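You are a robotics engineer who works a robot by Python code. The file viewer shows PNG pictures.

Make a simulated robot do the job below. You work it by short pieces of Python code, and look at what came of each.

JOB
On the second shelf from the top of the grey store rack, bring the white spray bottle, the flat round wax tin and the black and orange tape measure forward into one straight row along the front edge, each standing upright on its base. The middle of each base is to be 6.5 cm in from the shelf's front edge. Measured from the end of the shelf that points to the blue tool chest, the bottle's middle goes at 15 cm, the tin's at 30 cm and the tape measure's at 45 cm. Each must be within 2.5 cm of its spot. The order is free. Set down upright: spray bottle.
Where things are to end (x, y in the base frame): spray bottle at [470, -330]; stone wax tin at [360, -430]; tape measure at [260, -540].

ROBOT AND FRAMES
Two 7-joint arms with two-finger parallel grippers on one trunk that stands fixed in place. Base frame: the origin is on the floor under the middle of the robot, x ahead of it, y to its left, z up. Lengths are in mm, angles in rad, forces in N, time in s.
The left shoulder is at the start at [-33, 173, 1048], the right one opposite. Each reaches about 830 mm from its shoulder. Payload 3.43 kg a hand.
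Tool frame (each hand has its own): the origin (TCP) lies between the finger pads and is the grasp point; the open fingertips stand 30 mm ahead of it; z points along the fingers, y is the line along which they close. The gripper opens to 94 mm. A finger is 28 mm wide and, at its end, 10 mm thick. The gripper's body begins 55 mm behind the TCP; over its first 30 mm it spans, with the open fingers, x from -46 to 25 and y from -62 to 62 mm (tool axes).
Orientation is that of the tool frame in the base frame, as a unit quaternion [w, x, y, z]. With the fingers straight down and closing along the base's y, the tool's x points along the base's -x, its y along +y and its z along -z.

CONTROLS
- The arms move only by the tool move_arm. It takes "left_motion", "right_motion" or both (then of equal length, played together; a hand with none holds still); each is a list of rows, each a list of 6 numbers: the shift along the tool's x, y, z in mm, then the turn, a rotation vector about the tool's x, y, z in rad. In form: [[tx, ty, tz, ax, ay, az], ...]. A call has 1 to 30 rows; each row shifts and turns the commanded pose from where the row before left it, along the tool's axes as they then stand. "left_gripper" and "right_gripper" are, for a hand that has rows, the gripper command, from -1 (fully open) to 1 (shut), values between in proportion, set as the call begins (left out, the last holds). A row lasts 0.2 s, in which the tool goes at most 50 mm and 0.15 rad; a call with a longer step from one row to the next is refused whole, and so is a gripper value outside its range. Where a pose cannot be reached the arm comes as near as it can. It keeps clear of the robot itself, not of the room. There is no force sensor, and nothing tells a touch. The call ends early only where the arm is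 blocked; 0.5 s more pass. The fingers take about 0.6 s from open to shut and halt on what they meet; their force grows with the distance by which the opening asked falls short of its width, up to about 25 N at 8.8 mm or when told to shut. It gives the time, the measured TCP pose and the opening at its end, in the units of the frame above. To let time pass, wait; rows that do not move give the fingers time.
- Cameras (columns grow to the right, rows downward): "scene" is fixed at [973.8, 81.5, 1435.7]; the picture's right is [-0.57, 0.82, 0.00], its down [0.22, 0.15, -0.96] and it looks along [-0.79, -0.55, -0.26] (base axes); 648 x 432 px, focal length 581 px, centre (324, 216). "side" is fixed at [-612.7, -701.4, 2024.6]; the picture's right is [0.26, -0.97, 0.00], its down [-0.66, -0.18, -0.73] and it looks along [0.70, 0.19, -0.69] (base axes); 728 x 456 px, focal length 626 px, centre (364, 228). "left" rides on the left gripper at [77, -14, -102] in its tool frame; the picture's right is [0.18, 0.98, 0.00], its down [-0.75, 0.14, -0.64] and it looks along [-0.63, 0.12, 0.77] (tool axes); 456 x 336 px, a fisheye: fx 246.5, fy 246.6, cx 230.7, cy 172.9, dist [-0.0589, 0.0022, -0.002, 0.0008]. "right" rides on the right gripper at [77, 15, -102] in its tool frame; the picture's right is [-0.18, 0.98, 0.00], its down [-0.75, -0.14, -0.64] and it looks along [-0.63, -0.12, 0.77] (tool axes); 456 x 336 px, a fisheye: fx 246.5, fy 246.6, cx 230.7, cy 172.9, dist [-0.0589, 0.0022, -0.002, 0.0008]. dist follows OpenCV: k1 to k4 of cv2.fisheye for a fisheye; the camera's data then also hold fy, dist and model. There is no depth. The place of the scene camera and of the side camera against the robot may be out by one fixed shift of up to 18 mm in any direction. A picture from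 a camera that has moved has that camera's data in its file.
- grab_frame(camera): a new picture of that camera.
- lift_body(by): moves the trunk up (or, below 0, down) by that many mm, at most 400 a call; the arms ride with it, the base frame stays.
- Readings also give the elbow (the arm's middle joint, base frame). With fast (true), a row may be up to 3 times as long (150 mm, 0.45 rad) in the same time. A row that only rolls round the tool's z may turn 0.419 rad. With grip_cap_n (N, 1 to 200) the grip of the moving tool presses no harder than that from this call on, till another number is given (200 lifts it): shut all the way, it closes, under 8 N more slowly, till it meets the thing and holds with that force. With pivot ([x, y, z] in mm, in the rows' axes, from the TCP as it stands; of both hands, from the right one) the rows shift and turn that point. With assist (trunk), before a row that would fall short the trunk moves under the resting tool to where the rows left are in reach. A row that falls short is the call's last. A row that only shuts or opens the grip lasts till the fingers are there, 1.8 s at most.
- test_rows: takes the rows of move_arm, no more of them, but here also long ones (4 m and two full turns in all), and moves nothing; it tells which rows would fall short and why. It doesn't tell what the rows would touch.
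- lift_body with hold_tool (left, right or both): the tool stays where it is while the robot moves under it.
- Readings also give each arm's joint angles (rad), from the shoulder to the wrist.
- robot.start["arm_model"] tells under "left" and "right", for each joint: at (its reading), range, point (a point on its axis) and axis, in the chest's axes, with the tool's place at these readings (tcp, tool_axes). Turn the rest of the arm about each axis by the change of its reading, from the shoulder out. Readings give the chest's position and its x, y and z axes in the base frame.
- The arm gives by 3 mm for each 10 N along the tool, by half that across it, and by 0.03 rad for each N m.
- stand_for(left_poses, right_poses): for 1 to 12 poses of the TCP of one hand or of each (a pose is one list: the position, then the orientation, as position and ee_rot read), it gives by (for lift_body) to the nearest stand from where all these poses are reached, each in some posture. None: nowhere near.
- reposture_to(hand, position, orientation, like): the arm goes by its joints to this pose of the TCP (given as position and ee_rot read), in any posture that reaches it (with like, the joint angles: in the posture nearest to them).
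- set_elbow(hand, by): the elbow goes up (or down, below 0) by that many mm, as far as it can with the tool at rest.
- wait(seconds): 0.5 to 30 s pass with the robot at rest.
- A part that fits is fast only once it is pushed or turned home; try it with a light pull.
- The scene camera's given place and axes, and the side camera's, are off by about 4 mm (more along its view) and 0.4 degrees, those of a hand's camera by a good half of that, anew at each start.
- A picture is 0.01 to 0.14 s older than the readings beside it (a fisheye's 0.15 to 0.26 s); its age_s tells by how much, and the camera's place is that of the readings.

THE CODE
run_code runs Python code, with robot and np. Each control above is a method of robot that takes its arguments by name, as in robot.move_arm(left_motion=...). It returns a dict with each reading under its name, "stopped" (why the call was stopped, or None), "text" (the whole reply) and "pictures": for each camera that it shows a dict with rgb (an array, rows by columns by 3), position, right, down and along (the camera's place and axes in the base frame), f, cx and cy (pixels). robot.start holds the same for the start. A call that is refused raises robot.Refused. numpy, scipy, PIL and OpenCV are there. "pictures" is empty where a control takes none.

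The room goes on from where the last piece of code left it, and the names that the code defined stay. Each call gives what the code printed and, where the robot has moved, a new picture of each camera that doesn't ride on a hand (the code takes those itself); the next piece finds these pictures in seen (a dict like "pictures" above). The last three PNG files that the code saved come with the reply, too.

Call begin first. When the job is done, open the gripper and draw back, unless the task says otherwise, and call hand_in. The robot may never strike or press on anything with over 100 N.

Request:
begin()

```text
The code runs in /workdir/runs/start0.
t: 0.0
left_position: [295.1, -35.4, 1277.0]
left_ee_rot: [0.001, 0.0, 1.0, 0.0]
left_finger_gap: 94.0
left_joint angles: [-1.206, 0.475, -0.569, 0.965, -0.087, 1.911, 0.63]
left_elbow: [73.6, 120.8, 1350.6]
right_position: [177.5, -238.9, 1315.2]
right_ee_rot: [-0.001, -0.001, 1.0, 0.0]
right_finger_gap: 94.1
right_joint angles: [0.48, -0.393, 0.555, 1.396, -0.166, 1.998, -0.044]
right_elbow: [-77.2, -221.0, 1364.0]
trunk travel left (down, up): [-321.0, 15.0]
chest position: [-62.9, 0.2, 1050.9]
chest axes: [[0.9956, 0.0002, -0.0936], [-0.0002, 1.0, 0.0], [0.0936, 0.0, 0.9956]]
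at 0 s; pictures: scene, side
```

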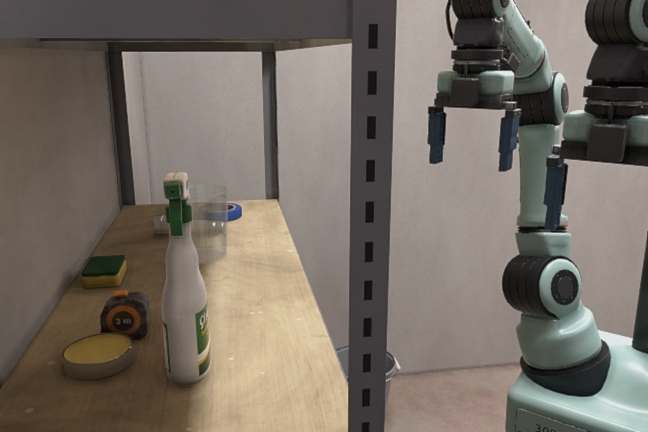

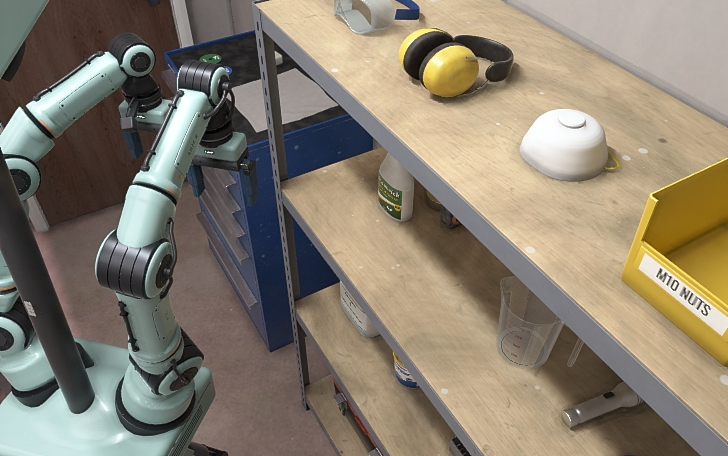

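```python
import pprint
from PIL import Image
s=robot.start
for k,v in s.items():
    if k=='pictures':
        for c,p in v.items():
            print(c,{a:(b if a!='rgb' else b.shape) for a,b in p.items()})
    else: print(k); pprint.pprint(v)
for c in ['left','right']:
    r=robot.grab_frame(camera=c)
    p=r['pictures'][c]
    print({a:(b if a!='rgb' else b.shape) for a,b in p.items()})
    Image.fromarray(p['rgb']).resize((912,672)).save(c+'.png')
Image.fromarray(s['pictures']['scene']['rgb']).resize((1296,864),Image.LANCZOS).save('sc.png')
```

```text
stopped
None
text
('t: 0.0\n'
 'left_position: [295.1, -35.4, 1277.0]\n'
 'left_ee_rot: [0.001, 0.0, 1.0, 0.0]\n'
 'left_finger_gap: 94.0\n'
 'left_joint angles: [-1.206, 0.475, -0.569, 0.965, -0.087, 1.911, 0.63]\n'
 'left_elbow: [73.6, 120.8, 1350.6]\n'
 'right_position: [177.5, -238.9, 1315.2]\n'
 'right_ee_rot: [-0.001, -0.001, 1.0, 0.0]\n'
 'right_finger_gap: 94.1\n'
 'right_joint angles: [0.48, -0.393, 0.555, 1.396, -0.166, 1.998, -0.044]\n'
 'right_elbow: [-77.2, -221.0, 1364.0]\n'
 'trunk travel left (down, up): [-321.0, 15.0]\n'
 'chest position: [-62.9, 0.2, 1050.9]\n'
 'chest axes: [[0.9956, 0.0002, -0.0936], [-0.0002, 1.0, 0.0], [0.0936, 0.0, '
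 '0.9956]]')
t
0.0
left_position
[295.1, -35.4, 1277.0]
left_ee_rot
[0.001, 0.0, 1.0, 0.0]
left_finger_gap
94.0
left_joint angles
[-1.206, 0.475, -0.569, 0.965, -0.087, 1.911, 0.63]
left_elbow
[73.6, 120.8, 1350.6]
right_position
[177.5, -238.9, 1315.2]
right_ee_rot
[-0.001, -0.001, 1.0, 0.0]
right_finger_gap
94.1
right_joint angles
[0.48, -0.393, 0.555, 1.396, -0.166, 1.998, -0.044]
right_elbow
[-77.2, -221.0, 1364.0]
trunk travel left (down, up)
[-321.0, 15.0]
chest position
[-62.9, 0.2, 1050.9]
chest axes
[[0.9956, 0.0002, -0.0936], [-0.0002, 1.0, 0.0], [0.0936, 0.0, 0.9956]]
scene {'position': array([ 973.8,   81.5, 1435.7]), 'right': array([-0.5739,  0.8189,  0.    ]), 'down': array([ 0.2163,  0.1515, -0.9645]), 'along': array([-0.7899, -0.5535, -0.2641]), 'f': 581.2, 'cx': 324.0, 'cy': 216.0, 'age_s': 0.092, 'rgb': (432, 648, 3)}
right {'position': array([  98.4, -225.4, 1419. ]), 'right': array([ 1.833e-01,  9.831e-01, -8.000e-04]), 'down': array([ 0.7549, -0.1402,  0.6407]), 'along': array([ 0.6298, -0.1181, -0.7678]), 'f': 246.5, 'cx': 230.7, 'cy': 172.9, 'fy': 246.6, 'dist': array([-0.0589,  0.0022, -0.002 ,  0.0008]), 'model': 'fisheye', 'age_s': 0.224, 'rgb': (336, 456, 3)}
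left {'position': array([ 217. ,  -51.2, 1378.9]), 'right': array([-1.845e-01,  9.828e-01, -5.000e-04]), 'down': array([0.7531, 0.1416, 0.6425]), 'along': array([ 0.6315,  0.1181, -0.7664]), 'f': 246.5, 'cx': 230.7, 'cy': 172.9, 'fy': 246.6, 'dist': array([-0.0589,  0.0022, -0.002 ,  0.0008]), 'model': 'fisheye', 'age_s': 0.192, 'rgb': (336, 456, 3)}
side {'position': array([-612.7, -701.4, 2024.6]), 'right': array([ 0.2559, -0.9667,  0.    ]), 'down': array([-0.6633, -0.1756, -0.7275]), 'along': array([ 0.7033,  0.1861, -0.6861]), 'f': 626.4, 'cx': 364.0, 'cy': 228.0, 'age_s': 0.07, 'rgb': (456, 728, 3)}
arm_model
{'left': {'at': [-1.20585,
                 0.47543,
                 -0.56985,
                 0.96482,
                 -0.08762,
                 1.91096,
                 0.63006],
          'axis': [[0.0, 0.3429, 0.9394],
                   [0.9342, 0.3352, -0.1224],
                   [-0.1634, 0.0968, -0.9818],
                   [0.6154, 0.7878, -0.0247],
                   [-0.7268, 0.5551, -0.4044],
                   [0.5864, 0.8081, 0.0553],
                   [-0.0945, 0.0004, 0.9955]],
          'point': [[30.0, 119.2, -148.5],
                    [30.0, 173.4, 0.0],
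                    [45.8, 164.1, 95.0],
                    [110.0, 120.6, 309.9],
                    [168.4, 77.2, 380.8],
                    [315.5, -35.1, 462.7],
                    [322.1, -35.1, 393.0]],
          'range': [[-2.25147, 2.25147],
                    [-1.46608, 2.05949],
                    [-2.56563, 2.56563],
                    [0.03491, 2.56563],
                    [-2.86234, 2.86234],
                    [-2.00713, 2.00713],
                    [-3.00197, 3.00197]],
          'slides': [False, False, False, False, False, False, False],
          'tcp': [334.9, -35.2, 258.6],
          'tool_axes': [[-0.9955, -0.0003, -0.0945],
                        [-0.0002, 1.0, -0.0004],
                        [0.0945, -0.0004, -0.9955]]},
 'right': {'at': [0.48031,
                  -0.3934,
                  0.55484,
                  1.39661,
                  -0.16511,
                  1.99823,
                  -0.04433],
           'axis': [[0.0, 0.3429, -0.9394],
                    [0.462, 0.8331, 0.3041],
                    [-0.34, -0.1503, 0.9284],
                    [-0.0389, 0.9885, 0.1458],
                    [0.8665, -0.0393, 0.4977],
                    [0.0434, 0.9991, 0.0034],
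                    [0.0935, -0.0007, -0.9956]],
           'point': [[30.0, -119.2, -148.5],
                     [30.0, -173.4, 0.0],
                     [-2.9, -188.0, 89.8],
                     [-46.3, -222.4, 311.4],
                     [18.6, -231.3, 389.2],
                     [193.9, -239.3, 489.9],
                     [200.5, -239.3, 420.2]],
           'range': [[-2.25147, 2.25147],
                     [-1.46608, 2.05949],
                     [-2.56563, 2.56563],
                     [0.03491, 2.56563],
                     [-2.86234, 2.86234],
                     [-2.00713, 2.00713],
                     [-3.00197, 3.00197]],
           'slides': [False, False, False, False, False, False, False],
           'tcp': [213.1, -239.4, 285.8],
           'tool_axes': [[-0.9956, -0.0007, -0.0935],
                         [-0.0006, 1.0, -0.0008],
                         [0.0935, -0.0007, -0.9956]]}}
{'position': array([ 217. ,  -51.2, 1378.9]), 'right': array([-1.845e-01,  9.828e-01, -5.000e-04]), 'down': array([0.7531, 0.1416, 0.6425]), 'along': array([ 0.6315,  0.1181, -0.7664]), 'f': 246.5, 'cx': 230.7, 'cy': 172.9, 'fy': 246.6, 'dist': array([-0.0589,  0.0022, -0.002 ,  0.0008]), 'model': 'fisheye', 'age_s': 0.192, 'rgb': (336, 456, 3)}
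{'position': array([  98.4, -225.4, 1419. ]), 'right': array([ 1.833e-01,  9.831e-01, -8.000e-04]), 'down': array([ 0.7549, -0.1402,  0.6407]), 'along': array([ 0.6298, -0.1181, -0.7678]), 'f': 246.5, 'cx': 230.7, 'cy': 172.9, 'fy': 246.6, 'dist': array([-0.0589,  0.0022, -0.002 ,  0.0008]), 'model': 'fisheye', 'age_s': 0.224, 'rgb': (336, 456, 3)}
at 0 s; pictures: left.png, right.png, sc.png
```

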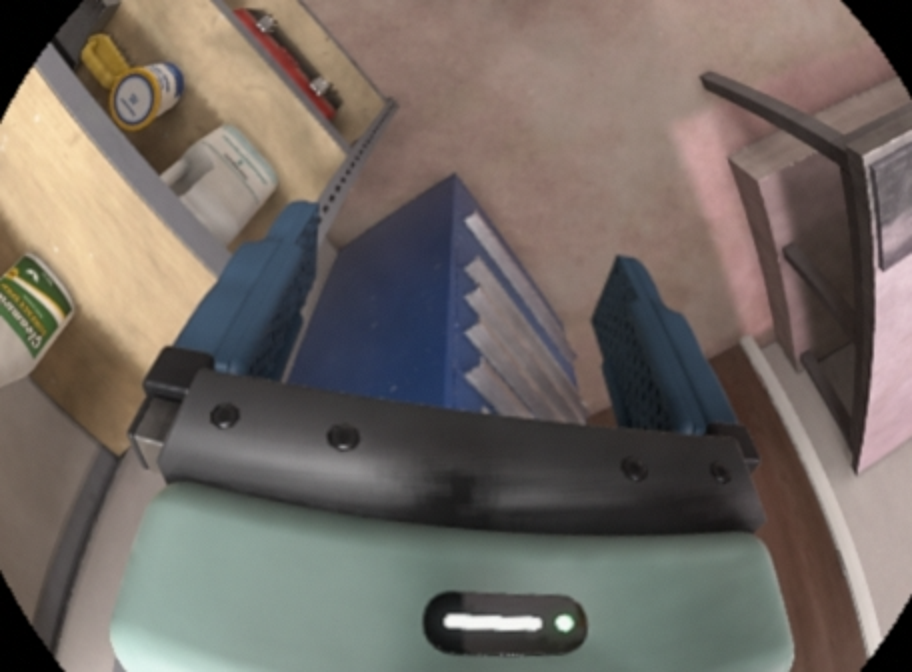

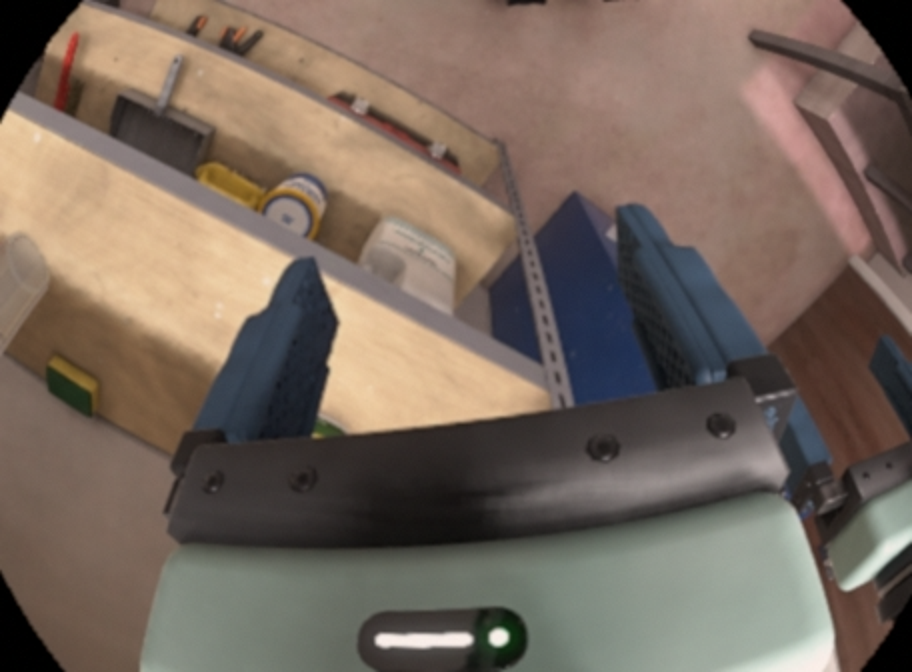

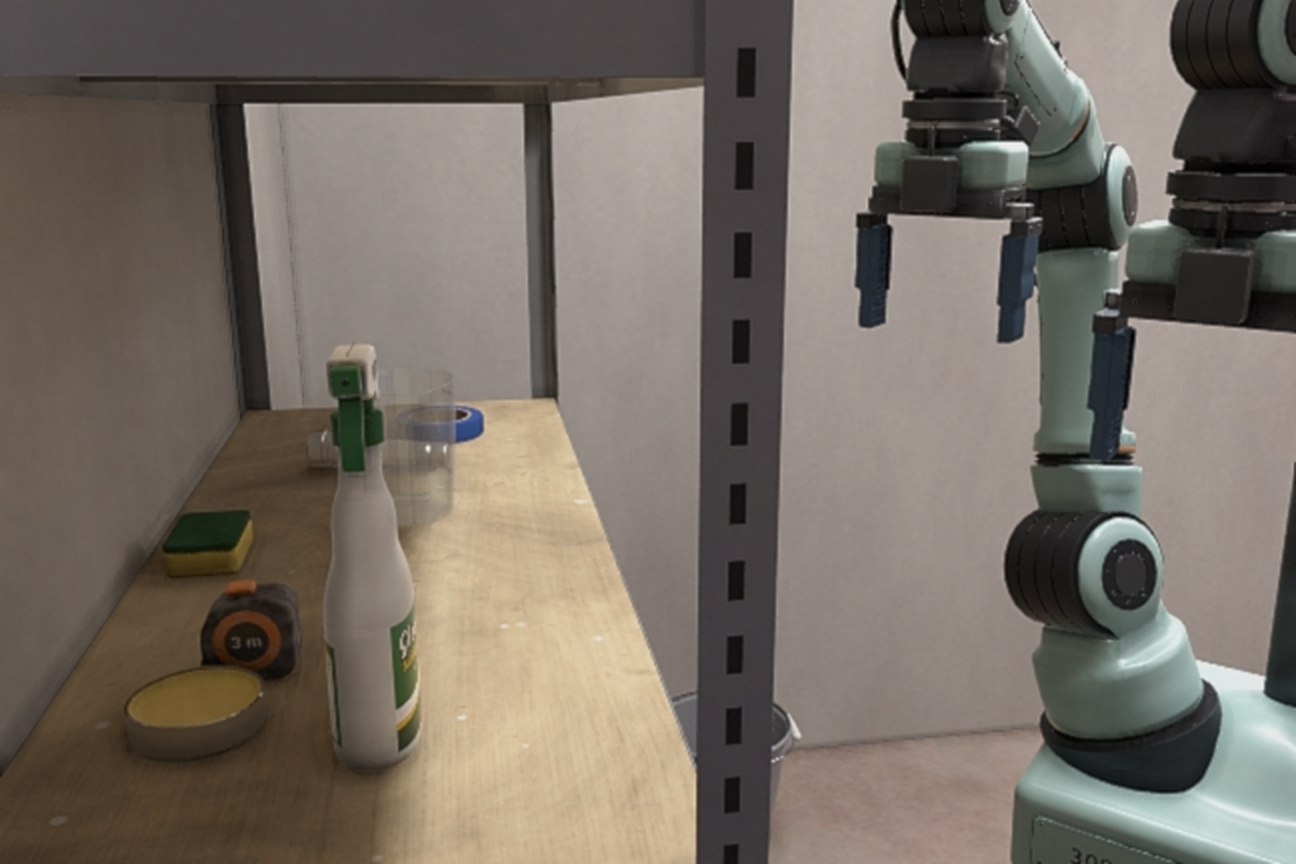

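```python
import cv2
from PIL import ImageDraw
from scipy.spatial.transform import Rotation as Rot
P0=robot.start['pictures']
def ray(p,u,v):
    if p.get('model')=='fisheye':
        K=np.array([[p['f'],0,p['cx']],[0,p['fy'],p['cy']],[0,0,1.]])
        xd=(u-p['cx'])/p['f']; yd=(v-p['cy'])/p['fy']
        td=np.hypot(xd,yd); th=td; k=p['dist']
        for _ in range(20):
            th=td/(1+k[0]*th**2+k[1]*th**4+k[2]*th**6+k[3]*th**8)
        sc=np.sin(th)/max(td,1e-9)
        d=xd*sc*p['right']+yd*sc*p['down']+np.cos(th)*p['along']
    else:
        d=(u-p['cx'])/p['f']*p['right']+(v-p['cy'])/p['f']*p['down']+p['along']
    return np.array(p['position'],float),d/np.linalg.norm(d)
def proj(p,X):
    d=np.array(X,float)-p['position']; x,y,z=d@p['right'],d@p['down'],d@p['along']
    if p.get('model')=='fisheye':
        r=np.hypot(x,y); th=np.arctan2(r,z); k=p['dist']
        td=th*(1+k[0]*th**2+k[1]*th**4+k[2]*th**6+k[3]*th**8)
        return np.array([p['cx']+p['f']*td*x/max(r,1e-9),p['cy']+p['fy']*td*y/max(r,1e-9)])
    return np.array([p['cx']+p['f']*x/z,p['cy']+p['f']*y/z])
def tri(obs):
    A=np.zeros((3,3));b=np.zeros(3);R=[]
    for p,u,v in obs:
        o,d=ray(p,u,v);M=np.eye(3)-np.outer(d,d);A+=M;b+=M@o;R.append((o,M))
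    X=np.linalg.solve(A,b)
    return X,[round(float(np.linalg.norm(M@(X-o))),1) for o,M in R]
def onz(p,u,v,z):
    o,d=ray(p,u,v);return o+d*(z-o[2])/d[2]
def crop(p,box,sc,name,grid=20,marks=None):
    im=Image.fromarray(p['rgb']).crop(box); w,h=im.size
    im=im.resize((int(w*sc),int(h*sc)),Image.BICUBIC); D=ImageDraw.Draw(im)
    if grid:
        for u in range((box[0]//grid+1)*grid,box[2],grid):
            x=(u-box[0]+.5)*sc; D.line([(x,0),(x,8)],fill=(255,255,0)); D.text((x+2,8),str(u),fill=(255,255,0))
        for v in range((box[1]//grid+1)*grid,box[3],grid):
            y=(v-box[1]+.5)*sc; D.line([(0,y),(8,y)],fill=(255,255,0)); D.text((10,y-4),str(v),fill=(255,255,0))
    if marks is not None:
        for X in marks:
            u,v=proj(p,X); x=(u-box[0]+.5)*sc; y=(v-box[1]+.5)*sc
            D.ellipse([x-1.5,y-1.5,x+1.5,y+1.5],fill=(255,0,255))
    im.save(name)
crop(P0['scene'],(40,160,280,410),4,'a.png')
crop(P0['side'],(260,120,500,320),4,'b.png')
crop(P0['side'],(460,240,728,456),4,'c.png')
```

```text
at 0 s; pictures: a.png, b.png, c.png
```

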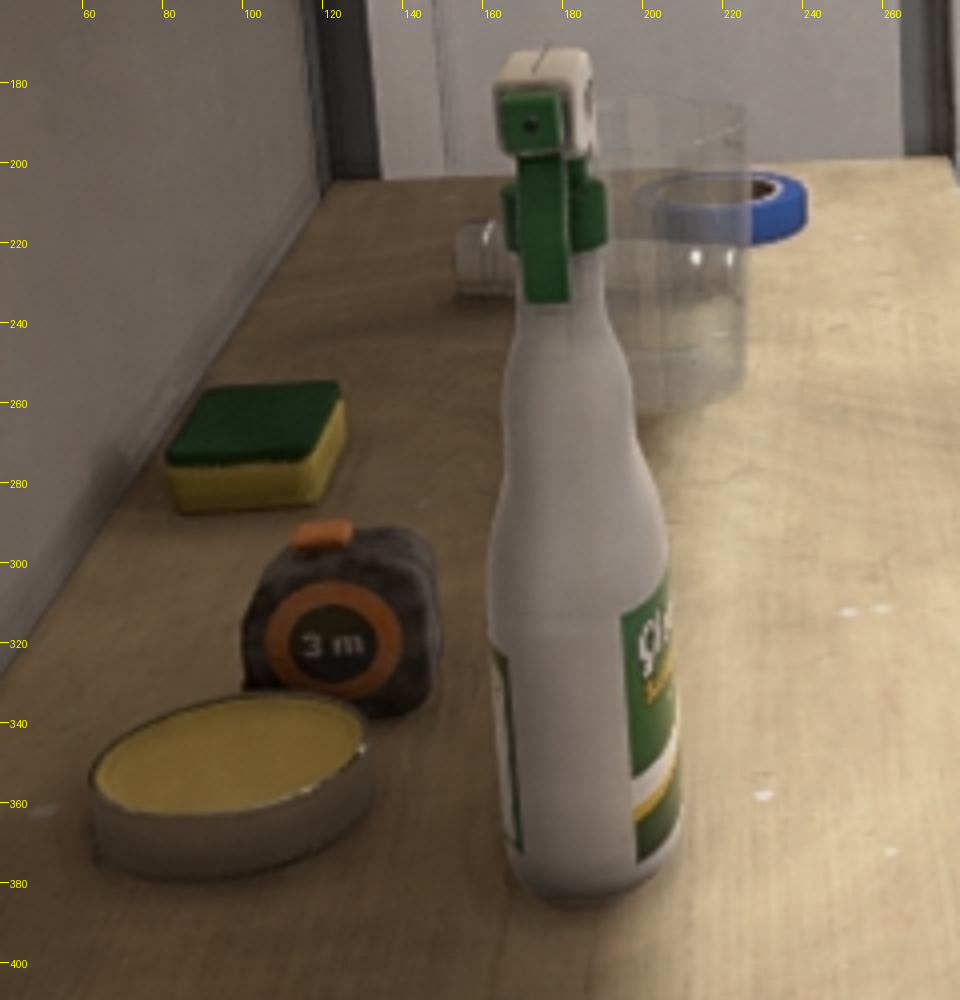

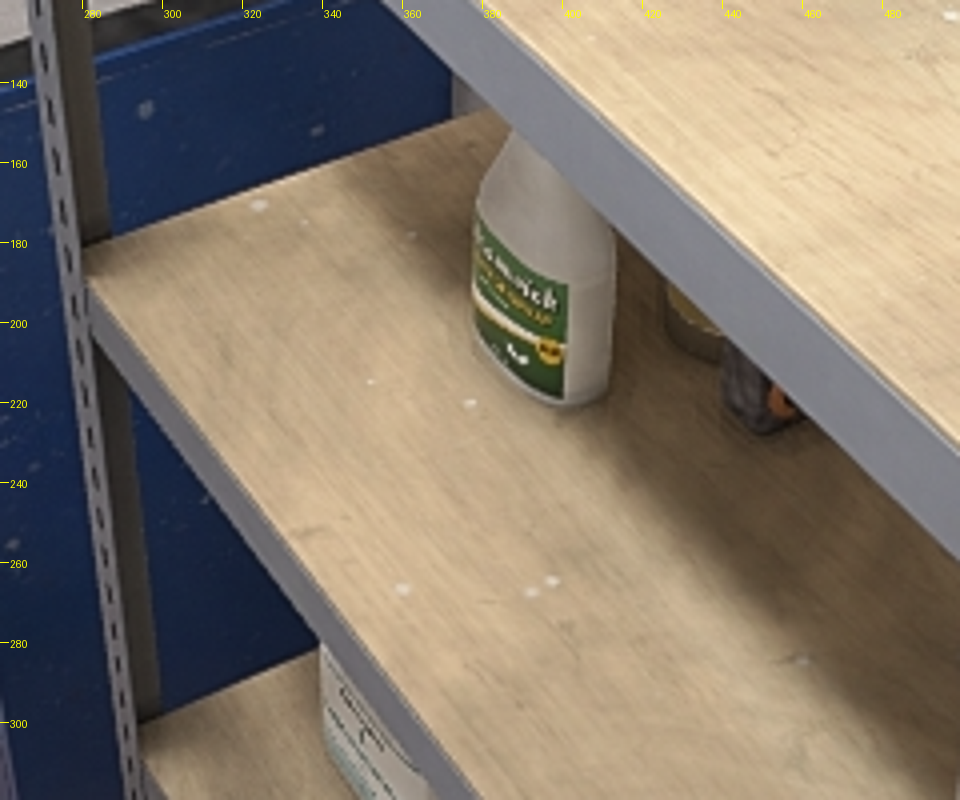

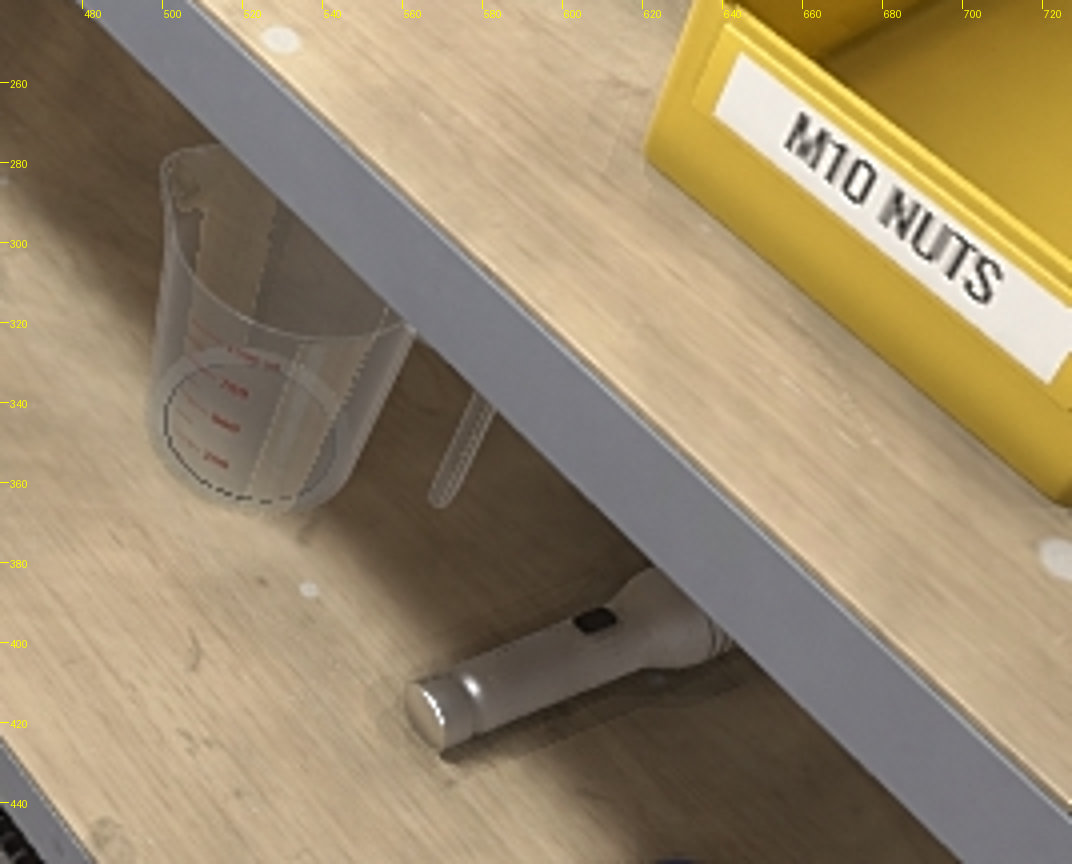

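```python
sc,sd=P0['scene'],P0['side']
for a,b in [((377,220.3),(230.5,358)),((352,214.7),(262,372.3)),((360,266.7),(299,319)),((392.3,267.3),(260,311.5)),((397.3,264.7),(251.7,312.2))]:
    print(tri([(sd,*a),(sc,*b)]))
crop(P0['scene'],(240,0,440,432),2.3,'a.png')
crop(P0['scene'],(0,0,400,100),3,'b.png')
crop(P0['right'],(0,0,456,260),2.6,'c.png')
```

```text
(array([ 444.22402147, -452.38446136, 1025.1554301 ]), [1.1, 1.1])
(array([ 448.18508269, -390.2041443 , 1025.23196152]), [1.0, 1.0])
(array([ 288.46885774, -451.4208602 , 1025.39708138]), [2.6, 2.6])
(array([ 304.13295538, -520.60917614, 1026.29138703]), [2.1, 2.1])
(array([ 314.43106728, -529.61583419, 1026.48772093]), [1.9, 1.9])
at 0 s; pictures: a.png, b.png, c.png
```

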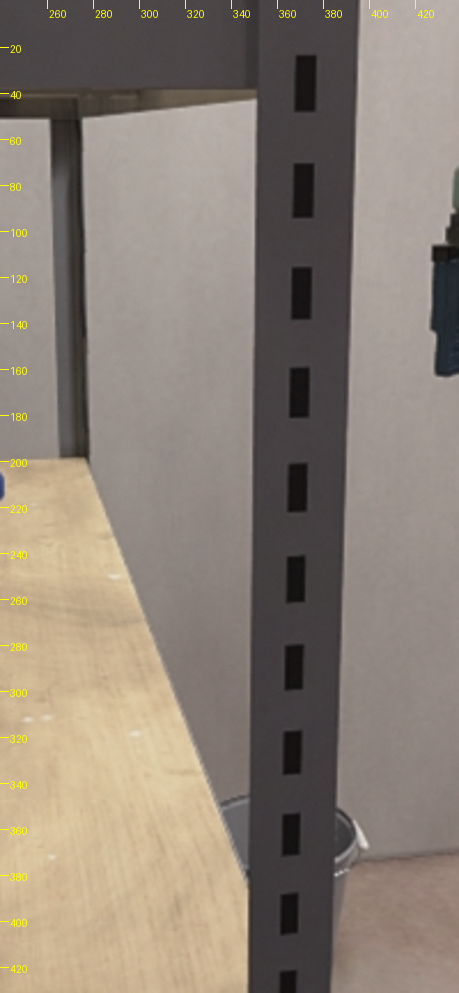

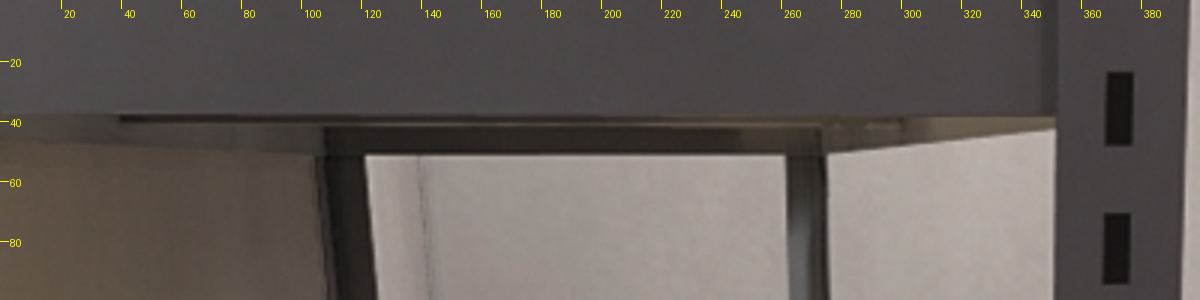

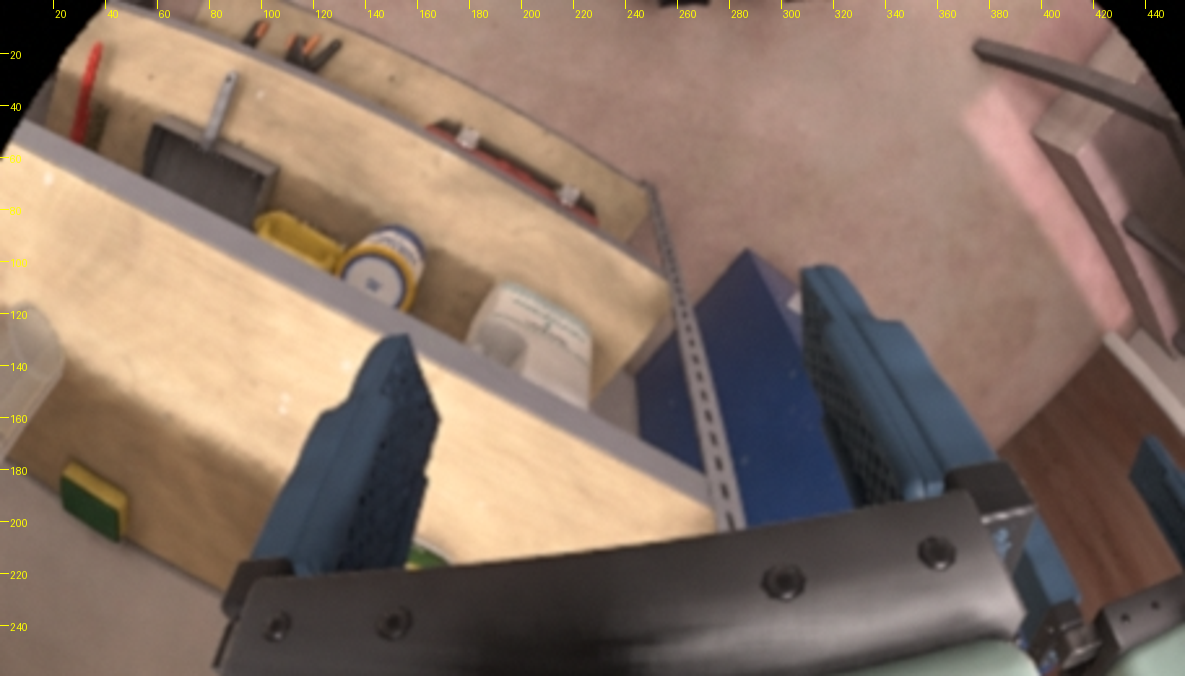

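```python
Z=1025.5
np.set_printoptions(precision=1,suppress=True)
print('side edge',[onz(sd,u,v,Z) for u,v in [(281,188.5),(340,265),(389,328.5),(460,423.5),(483,454)]])
print('side end',[onz(sd,u,v,Z) for u,v in [(281,181),(320,167),(380,147)]])
print('scene edge',[onz(sc,u,v,Z) for u,v in [(277.5,199),(334,350),(347,386)]])
print('scene back',[onz(sc,u,v,Z) for u,v in [(122,205),(80,270),(40,328),(0,390)]])
rp=P0['right']
print('right edge',[onz(rp,u,v,Z) for u,v in [(10,57),(100,101),(180,144),(270,193)]])
print('right spots',[onz(rp,u,v,Z) for u,v in [(132.5,140),(109.5,153),(108.5,157),(18,68)]])
print('side spot',onz(sd,536.5,386.5,Z), onz(sc,289.5,250,Z))
print('bottle',onz(sc,186,376,Z),onz(sd,395,210,Z))
print('tin',onz(sc,98,363,Z),onz(sc,96.5,348,Z+22))
print('tape',onz(sc,124,336,Z),onz(sd,450,227,Z))
print('sponge',onz(sc,103,287,Z))
print('jug',onz(sd,522,347,Z))
```

```text
side edge [array([ 497.2, -193.8, 1025.5]), array([ 284. , -409.8, 1025.5]), array([ 142.8, -552.9, 1025.5]), array([ -26.8, -719.8, 1025.5]), array([ -72.8, -765.5, 1025.5])]
side end [array([ 525.1, -183.5, 1025.5]), array([ 605.1, -261.2, 1025.5]), array([ 730. , -390.7, 1025.5])]
scene edge [array([ -331. , -1002.7,  1025.5]), array([ 341.5, -343.9, 1025.5]), array([ 411.1, -276.6, 1025.5])]
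scene back [array([  -18.2, -1321.7,  1025.5]), array([ 360.5, -942.8, 1025.5]), array([ 547.4, -761.3, 1025.5]), array([ 673.1, -634.2, 1025.5])]
right edge [array([  -2.8, -711.4, 1025.5]), array([ 200.6, -497.9, 1025.5]), array([ 331.8, -369. , 1025.5]), array([ 495.6, -209.4, 1025.5])]
right spots [array([ 301.2, -463.2, 1025.5]), array([ 318.8, -532.1, 1025.5]), array([ 328. , -540. , 1025.5]), array([  38. , -693.4, 1025.5])]
side spot [  83.  -844.4 1025.5] [  22.7 -677.7 1025.5]
bottle [ 513.7 -465.5 1025.5] [ 491.3 -486.2 1025.5]
tin [ 560.4 -591.6 1025.5] [ 559.1 -593.1 1047.5]
tape [ 488.8 -630.5 1025.5] [ 466.  -623.1 1025.5]
sponge [ 388.2 -827.5 1025.5]
jug [ 165.2 -811.8 1025.5]
at 0 s; pictures: none, as the robot has not moved
```

```python
from scipy.optimize import least_squares
np.set_printoptions(precision=2,suppress=True)
O=np.array([529.5,-175.5,0]); es=np.array([-1,-1,0])/2**.5; ed=np.array([1,-1,0])/2**.5; ez=np.array([0,0,1.])
SM=np.array([es,ed,ez])
def W(s,d,z): return O+s*es+d*ed+z*ez
def S(X): return SM@(np.array(X,float)-O)
def q2R(q): return Rot.from_quat([q[1],q[2],q[3],q[0]]).as_matrix()
def R2q(R):
    q=Rot.from_matrix(R).as_quat(); return [float(q[3]),float(q[0]),float(q[1]),float(q[2])]
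AM=robot.start['arm_model']
state=dict(robot.start)
def upd(r):
    for k,v in r.items():
        if k not in('pictures',): state[k]=v
    return r
def fk(h,q,chest=None):
    m=AM[h]; R=np.eye(3); t=np.zeros(3); pts=[]
    for i in range(7):
        a=np.array(m['axis'][i]); a/=np.linalg.norm(a); p=np.array(m['point'][i])
        pts.append(R@p+t)
        Ri=Rot.from_rotvec(a*(q[i]-m['at'][i])).as_matrix()
        t=t+R@(p-Ri@p); R=R@Ri
    cp,C=chest if chest else (np.array(state['chest position']),np.array(state['chest axes']).T)
    tcp=cp+C@(R@np.array(m['tcp'])+t)
    return tcp,C@R@np.array(m['tool_axes']).T,[cp+C@p for p in pts]
for h in['left','right']:
    print(fk(h,state[h+'_joint angles']))
```

```text
(array([ 294.44,  -35.16, 1277.13]), array([[-1.,  0.,  0.],
       [ 0.,  1., -0.],
       [-0., -0., -1.]]), [array([-46.96, 119.41, 900.25]), array([ -33.07,  173.61, 1048.09]), array([  -8.46,  164.35, 1141.2 ]), array([  75.52,  120.92, 1349.19]), array([ 140.27,   77.5 , 1414.33]), array([ 294.31,  -34.87, 1482.15]), array([ 294.33,  -34.93, 1412.14])])
(array([ 176.22, -239.28, 1315.6 ]), array([[-1., -0.,  0.],
       [-0.,  1., -0.],
       [-0., -0., -1.]]), [array([ -46.91, -118.99,  900.25]), array([ -33.  , -173.19, 1048.09]), array([ -57.32, -187.83, 1140.58]), array([ -79.71, -222.29, 1365.26]), array([  -7.84, -231.16, 1436.67]), array([ 176.09, -239.06, 1520.6 ]), array([ 176.17, -239.1 , 1450.58])])
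at 0 s; pictures: none, as the robot has not moved
```

```python
def ori(yaw,pitch,up=True,roll=0):
    y,p=np.radians([yaw,pitch])
    z=np.array([np.cos(p)*np.cos(y),np.cos(p)*np.sin(y),-np.sin(p)])
    x=np.array([np.sin(p)*np.cos(y),np.sin(p)*np.sin(y),np.cos(p)])*(1 if up else -1)
    R=np.array([x,np.cross(z,x),z]).T
    return R@Rot.from_rotvec([0,0,np.radians(roll)]).as_matrix()
def ik(h,pos,R,q0,w=0.3,chest=None):
    rg=np.array(AM[h]['range']); q0=np.clip(q0,rg[:,0]+.031,rg[:,1]-.031)
    def f(q):
        t,Rr,_=fk(h,q,chest)
        return np.r_[t-pos,200*Rot.from_matrix(Rr@R.T).as_rotvec(),w*(q-q0)]
    r=least_squares(f,q0,bounds=(rg[:,0]+.03,rg[:,1]-.03),max_nfev=60)
    return r.x,float(np.linalg.norm(r.fun[:6]))
qr=np.array(state['right_joint angles'])
for nm,pos in [('bottle',W(223,203,1150)),('bottle dst',W(150,65,1150)),('tape',W(348,296,1065)),('tape dst',W(450,65,1065)),('tin',W(264,325,1045)),('tin dst',W(300,65,1045))]:
    for up in (True,False):
        for pitch in ([0,20] if 'bottle' in nm else [30,45,60]):
            q0=qr.copy(); q0[6]=2.5 if up else 0
            q,e=ik('right',pos,ori(-45,pitch,up),q0)
            print(nm,up,pitch,q,round(e,1),'elbow sdz',S(fk('right',q)[2][3]).round())
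for pitch in (45,60,75,90):
    print(pitch,robot.stand_for(right_poses=[list(map(float,W(264,325,1040)))+R2q(ori(-45,pitch,False))])['text'])
```

```text
bottle True 0 [ 0.39  0.3   0.17  1.78  0.58 -0.97  2.37] 0.0 elbow sdz [ 395. -196. 1301.]
bottle True 20 [-0.06  0.24 -0.33  1.63  1.24 -0.57  1.88] 0.0 elbow sdz [ 377. -226. 1321.]
bottle False 0 [ 0.33  0.29  0.09  1.78 -2.56  0.95  2.4 ] 0.0 elbow sdz [ 390. -198. 1303.]
bottle False 20 [ 0.72  0.27  0.63  1.63 -1.99  0.77  1.76] 0.0 elbow sdz [ 422. -199. 1302.]
bottle dst True 0 [ 0.16  0.23  0.3   2.1   0.81 -1.36  2.3 ] 0.0 elbow sdz [ 380. -226. 1322.]
bottle dst True 20 [ 1.84 -0.8   1.44  1.96  1.67 -0.21  2.12] 0.0 elbow sdz [ 225. -399. 1324.]
bottle dst False 0 [ 0.53  0.29  0.73  2.1  -2.38  1.44  2.22] 0.0 elbow sdz [ 398. -203. 1306.]
bottle dst False 20 [ 0.45  0.16  0.67  1.96 -1.91  1.12  1.94] 0.0 elbow sdz [ 406. -238. 1329.]
tape True 30 [ 0.11  0.51 -0.74  1.32  0.33  0.07  2.97] 0.0 elbow sdz [ 350. -164. 1267.]
tape True 45 [ 0.12  0.64 -0.93  1.02  0.47  0.58  2.97] 0.0 elbow sdz [ 332. -147. 1241.]
tape True 60 [ 0.33  1.03 -1.93  0.45  1.56  1.34  2.97] 4.1 elbow sdz [ 337.  -97. 1149.]
tape False 30 [ 0.68  0.43  0.14  1.32 -1.5   0.29  1.31] 0.0 elbow sdz [ 422. -156. 1261.]
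tape False 45 [ 0.64  0.51  0.11  1.02 -0.61  0.6   0.43] 0.0 elbow sdz [ 410. -140. 1243.]
tape False 60 [ 0.59  0.86  0.14  0.23 -0.44  1.25  0.13] 1.2 elbow sdz [ 371.  -92. 1149.]
tape dst True 30 [ 0.75 -0.24 -0.1   2.31 -0.02 -0.3   2.95] 0.0 elbow sdz [ 460. -341. 1361.]
tape dst True 45 [ 1.08 -0.24  0.21  2.13  0.09  0.13  2.9 ] 0.0 elbow sdz [ 436. -337. 1364.]
tape dst True 60 [ 1.45 -0.19  0.56  1.92  0.05  0.53  2.97] 0.0 elbow sdz [ 421. -312. 1359.]
tape dst False 30 [ 0.91 -0.24  0.04  2.31 -0.14 -0.3  -0.06] 0.0 elbow sdz [ 448. -340. 1363.]
tape dst False 45 [ 0.93 -0.23  0.09  2.13 -0.21  0.13  0.04] 0.0 elbow sdz [ 446. -338. 1363.]
tape dst False 60 [ 0.88 -0.16  0.07  1.92 -0.21  0.54  0.04] 0.0 elbow sdz [ 451. -315. 1356.]
tin True 30 [-0.04  0.84 -1.07  1.06  0.69  0.22  2.97] 0.0 elbow sdz [ 271. -146. 1207.]
tin True 45 [ 0.1   1.18 -1.94  0.68  1.56  0.99  2.97] 2.3 elbow sdz [ 261. -115. 1125.]
tin True 60 [ 0.19  1.13 -1.93  0.55  1.57  1.19  2.97] 32.9 elbow sdz [ 288. -105. 1132.]
tin False 30 [ 0.4   0.64 -0.09  1.06 -1.26  0.36  1.19] 0.0 elbow sdz [ 358. -128. 1221.]
tin False 45 [ 0.48  0.78  0.09  0.64 -0.68  0.77  0.49] 0.0 elbow sdz [ 352. -106. 1180.]
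tin False 60 [ 0.48  0.95  0.18  0.23 -0.58  1.13  0.28] 25.1 elbow sdz [ 331.  -93. 1131.]
tin dst True 30 [ 0.77 -0.05  0.44  2.3   0.9  -0.65  2.3 ] 0.0 elbow sdz [ 439. -286. 1349.]
tin dst True 45 [ 1.93 -0.49  1.28  2.13  0.48  0.1   2.97] 0.0 elbow sdz [ 306. -332. 1352.]
tin dst True 60 [ 2.11 -0.54  1.33  1.93  0.48  0.54  2.97] 0.0 elbow sdz [ 286. -313. 1341.]
tin dst False 30 [ 1.95 -0.53  1.33  2.3   0.17 -0.33  0.19] 0.0 elbow sdz [ 294. -334. 1349.]
tin dst False 45 [ 0.67 -0.07  0.34  2.13 -1.49  0.49  1.57] 0.0 elbow sdz [ 442. -290. 1350.]
tin dst False 60 [ 0.69 -0.01  0.36  1.93 -0.81  0.64  0.9 ] 0.0 elbow sdz [ 439. -274. 1344.]
45 by: None
60 by: None
75 by: None
90 by: None
at 0 s; pictures: scene, side
```

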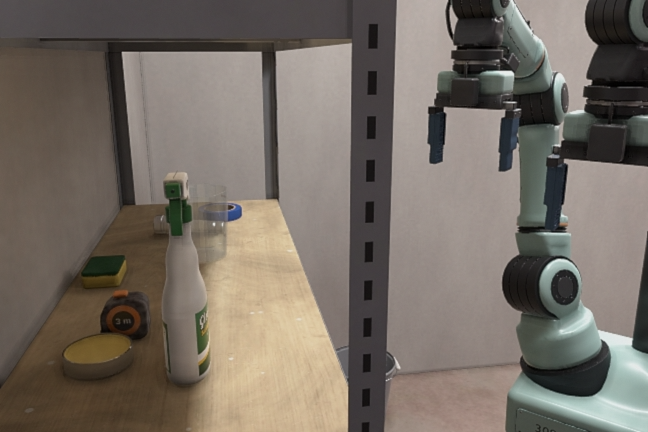

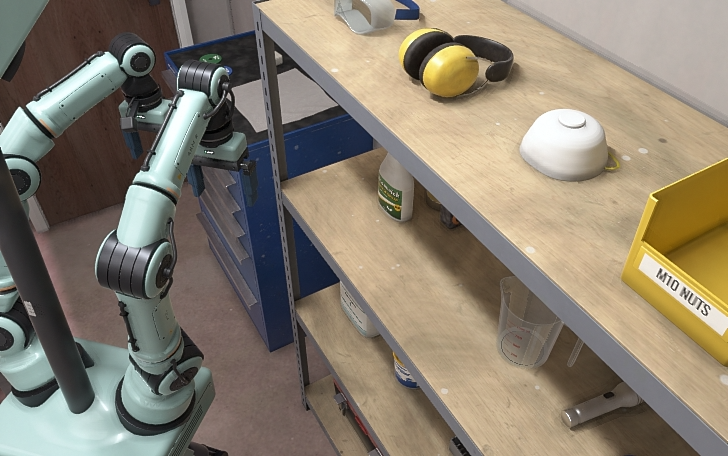

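```python
crop(P0['side'],(100,20,290,220),5,'a.png',marks=[P0['right']['position'],P0['left']['position'],state['right_position'],state['left_position']])
crop(P0['scene'],(400,0,648,260),4,'b.png',marks=[P0['right']['position'],P0['left']['position'],state['right_position'],state['left_position']])
def rows_to(pos,R,p0,R0,step=30,astep=0.1,n=None):
    pos=np.array(pos,float);p0=np.array(p0,float)
    rv=Rot.from_matrix(R0.T@R).as_rotvec()
    if n is None: n=max(1,int(np.ceil(max(np.linalg.norm(pos-p0)/step,np.linalg.norm(rv)/astep))))
    rows=[];Rc=R0.copy()
    for i in range(n):
        rows.append([float(x) for x in np.r_[Rc.T@(pos-p0)/n,rv/n]]); Rc=Rc@Rot.from_rotvec(rv/n).as_matrix()
    return rows
def cur(h): return np.array(state[h+'_position'],float),q2R(state[h+'_ee_rot'])
for pitch in (25,30,35,40,45):
  for up in (True,False):
    print(pitch,up,robot.stand_for(right_poses=[list(map(float,W(264,325,1045)))+R2q(ori(-45,pitch,up))])['text'])
```

```text
25 True by: 0.0
25 False by: 0.0
30 True by: 0.0
30 False by: 0.0
35 True by: 0.0
35 False by: 0.0
40 True by: None
40 False by: None
45 True by: None
45 False by: None
at 0 s; pictures: scene, side, a.png, b.png
```

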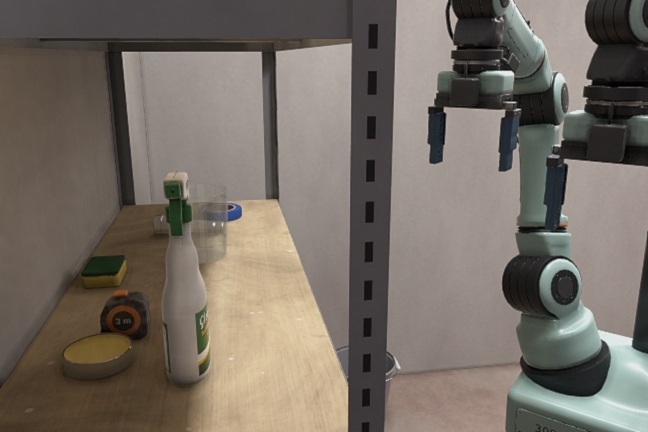

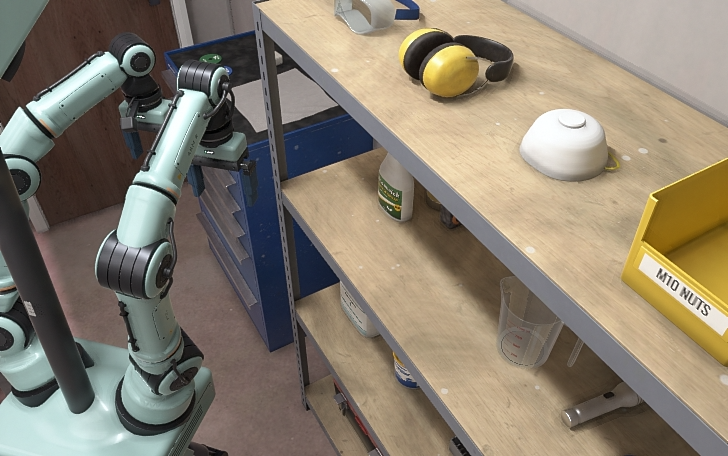

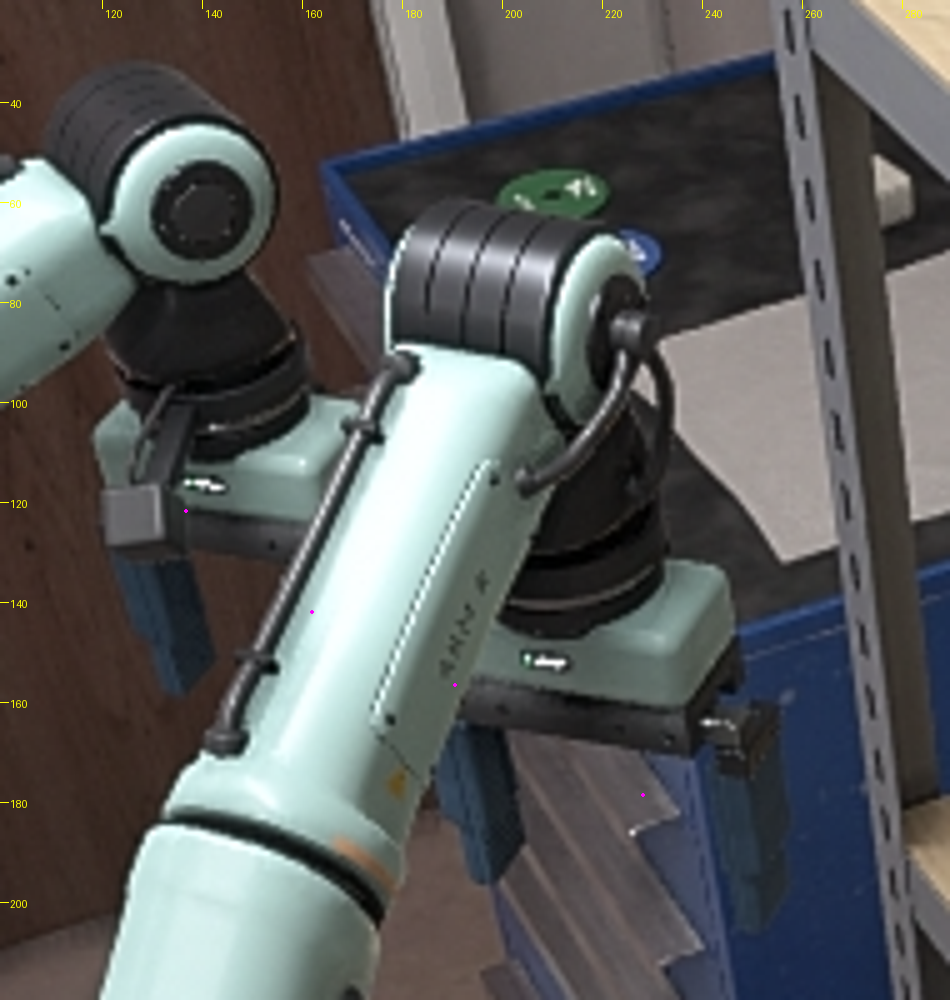

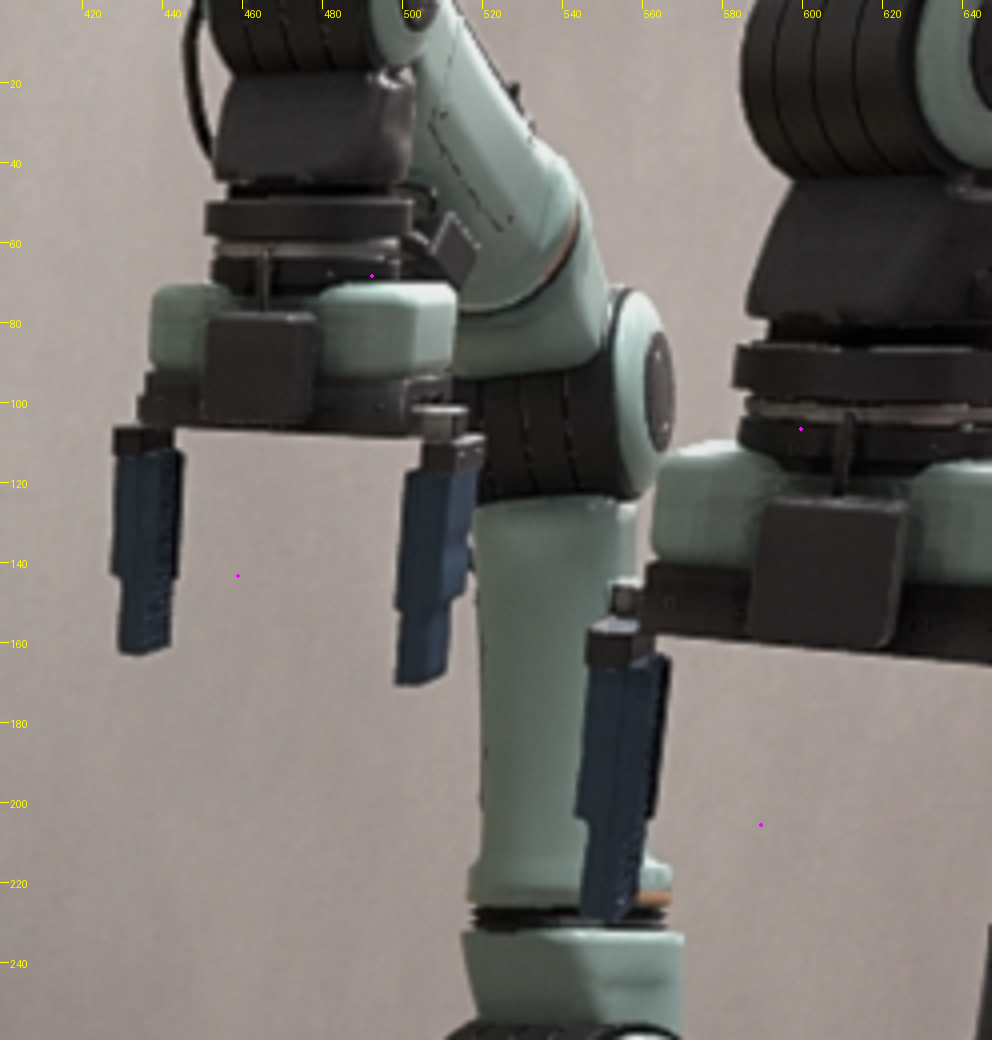

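```python
def path_rows(h,poses,step=30,astep=0.1):
    p,R=cur(h);rows=[]
    for pp,RR in poses:
        rows+=rows_to(pp,RR,p,R,step,astep);p,R=np.array(pp,float),RR
    return rows
def sim(h,poses,n=6):
    p,R=cur(h);q=np.array(state[h+'_joint angles'])
    for pp,RR in poses:
        rv=Rot.from_matrix(R.T@RR).as_rotvec()
        for i in range(1,n+1):
            q,e=ik(h,p+(pp-p)*i/n,R@Rot.from_rotvec(rv*i/n).as_matrix(),q)
            t,_,pts=fk(h,q)
            print(q,round(e,1),'el',S(pts[3]).round(),'wr',S(pts[5]).round(),'tcp',S(t).round())
        p,R=pp,RR
poses=[(W(290,-110,1250),ori(-45,30,False)),(W(290,-110,1250),ori(-45,30,False,90)),(W(270,-70,1230),ori(-45,10,False,179.9))]
sim('right',poses,4)
rows=path_rows('right',poses,40,0.14);print(len(rows))
p,R=cur('right');big=[]
for pp,RR in poses:
    big+=rows_to(pp,RR,p,R,n=6);p,R=pp,RR
print(robot.test_rows(right_motion=big)['text'])
```

```text
[ 0.49 -0.54  0.49  1.58 -0.2   1.68  0.05] 0.0 el [ 474. -442. 1360.] wr [ 309. -232. 1497.] tcp [ 293. -181. 1299.]
[ 0.53 -0.68  0.47  1.8  -0.25  1.33  0.2 ] 0.0 el [ 475. -487. 1350.] wr [ 314. -259. 1459.] tcp [ 292. -157. 1283.]
[ 0.64 -0.82  0.5   2.01 -0.31  0.97  0.4 ] 0.0 el [ 455. -529. 1339.] wr [ 307. -279. 1410.] tcp [ 291. -134. 1266.]
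[ 0.88 -0.96  0.59  2.22 -0.33  0.59  0.63] 0.0 el [ 394. -567. 1326.] wr [ 290. -288. 1353.] tcp [ 290. -110. 1250.]
[ 0.96 -1.01  0.58  2.22 -0.16  0.57  0.86] 0.0 el [ 371. -574. 1320.] wr [ 290. -288. 1352.] tcp [ 290. -110. 1250.]
[ 1.04 -1.05  0.58  2.22  0.01  0.56  1.1 ] 0.0 el [ 348. -579. 1314.] wr [ 290. -288. 1352.] tcp [ 290. -110. 1250.]
[ 1.12 -1.1   0.57  2.22  0.18  0.57  1.33] 0.0 el [ 325. -582. 1307.] wr [ 290. -288. 1352.] tcp [ 290. -110. 1250.]
[ 1.2  -1.14  0.55  2.22  0.35  0.59  1.57] 0.0 el [ 302. -582. 1299.] wr [ 290. -288. 1352.] tcp [ 290. -110. 1250.]
[ 1.21 -1.15  0.55  2.29  0.55  0.46  1.77] 0.0 el [ 297. -582. 1297.] wr [ 296. -285. 1333.] tcp [ 285. -100. 1245.]
[ 1.22 -1.15  0.59  2.35  0.77  0.31  1.96] 0.0 el [ 294. -582. 1296.] wr [ 295. -282. 1310.] tcp [ 280.  -90. 1240.]
[ 1.21 -1.13  0.66  2.41  1.    0.12  2.16] 0.0 el [ 296. -577. 1300.] wr [ 286. -278. 1286.] tcp [ 275.  -80. 1235.]
[ 1.17 -1.05  0.76  2.44  1.17 -0.13  2.42] 0.0 el [ 310. -565. 1313.] wr [ 270. -272. 1266.] tcp [ 270.  -70. 1230.]
34
right hand would fall short: row 14, 15, 16, 17, 18 (row 14: the arm would meet the robot's body; short by 2.0 mm and 0.07 rad; another posture of the arm reaches the last pose; with assist the robot looks for a place from which the rows are in reach)
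at 0 s; pictures: scene, side
```

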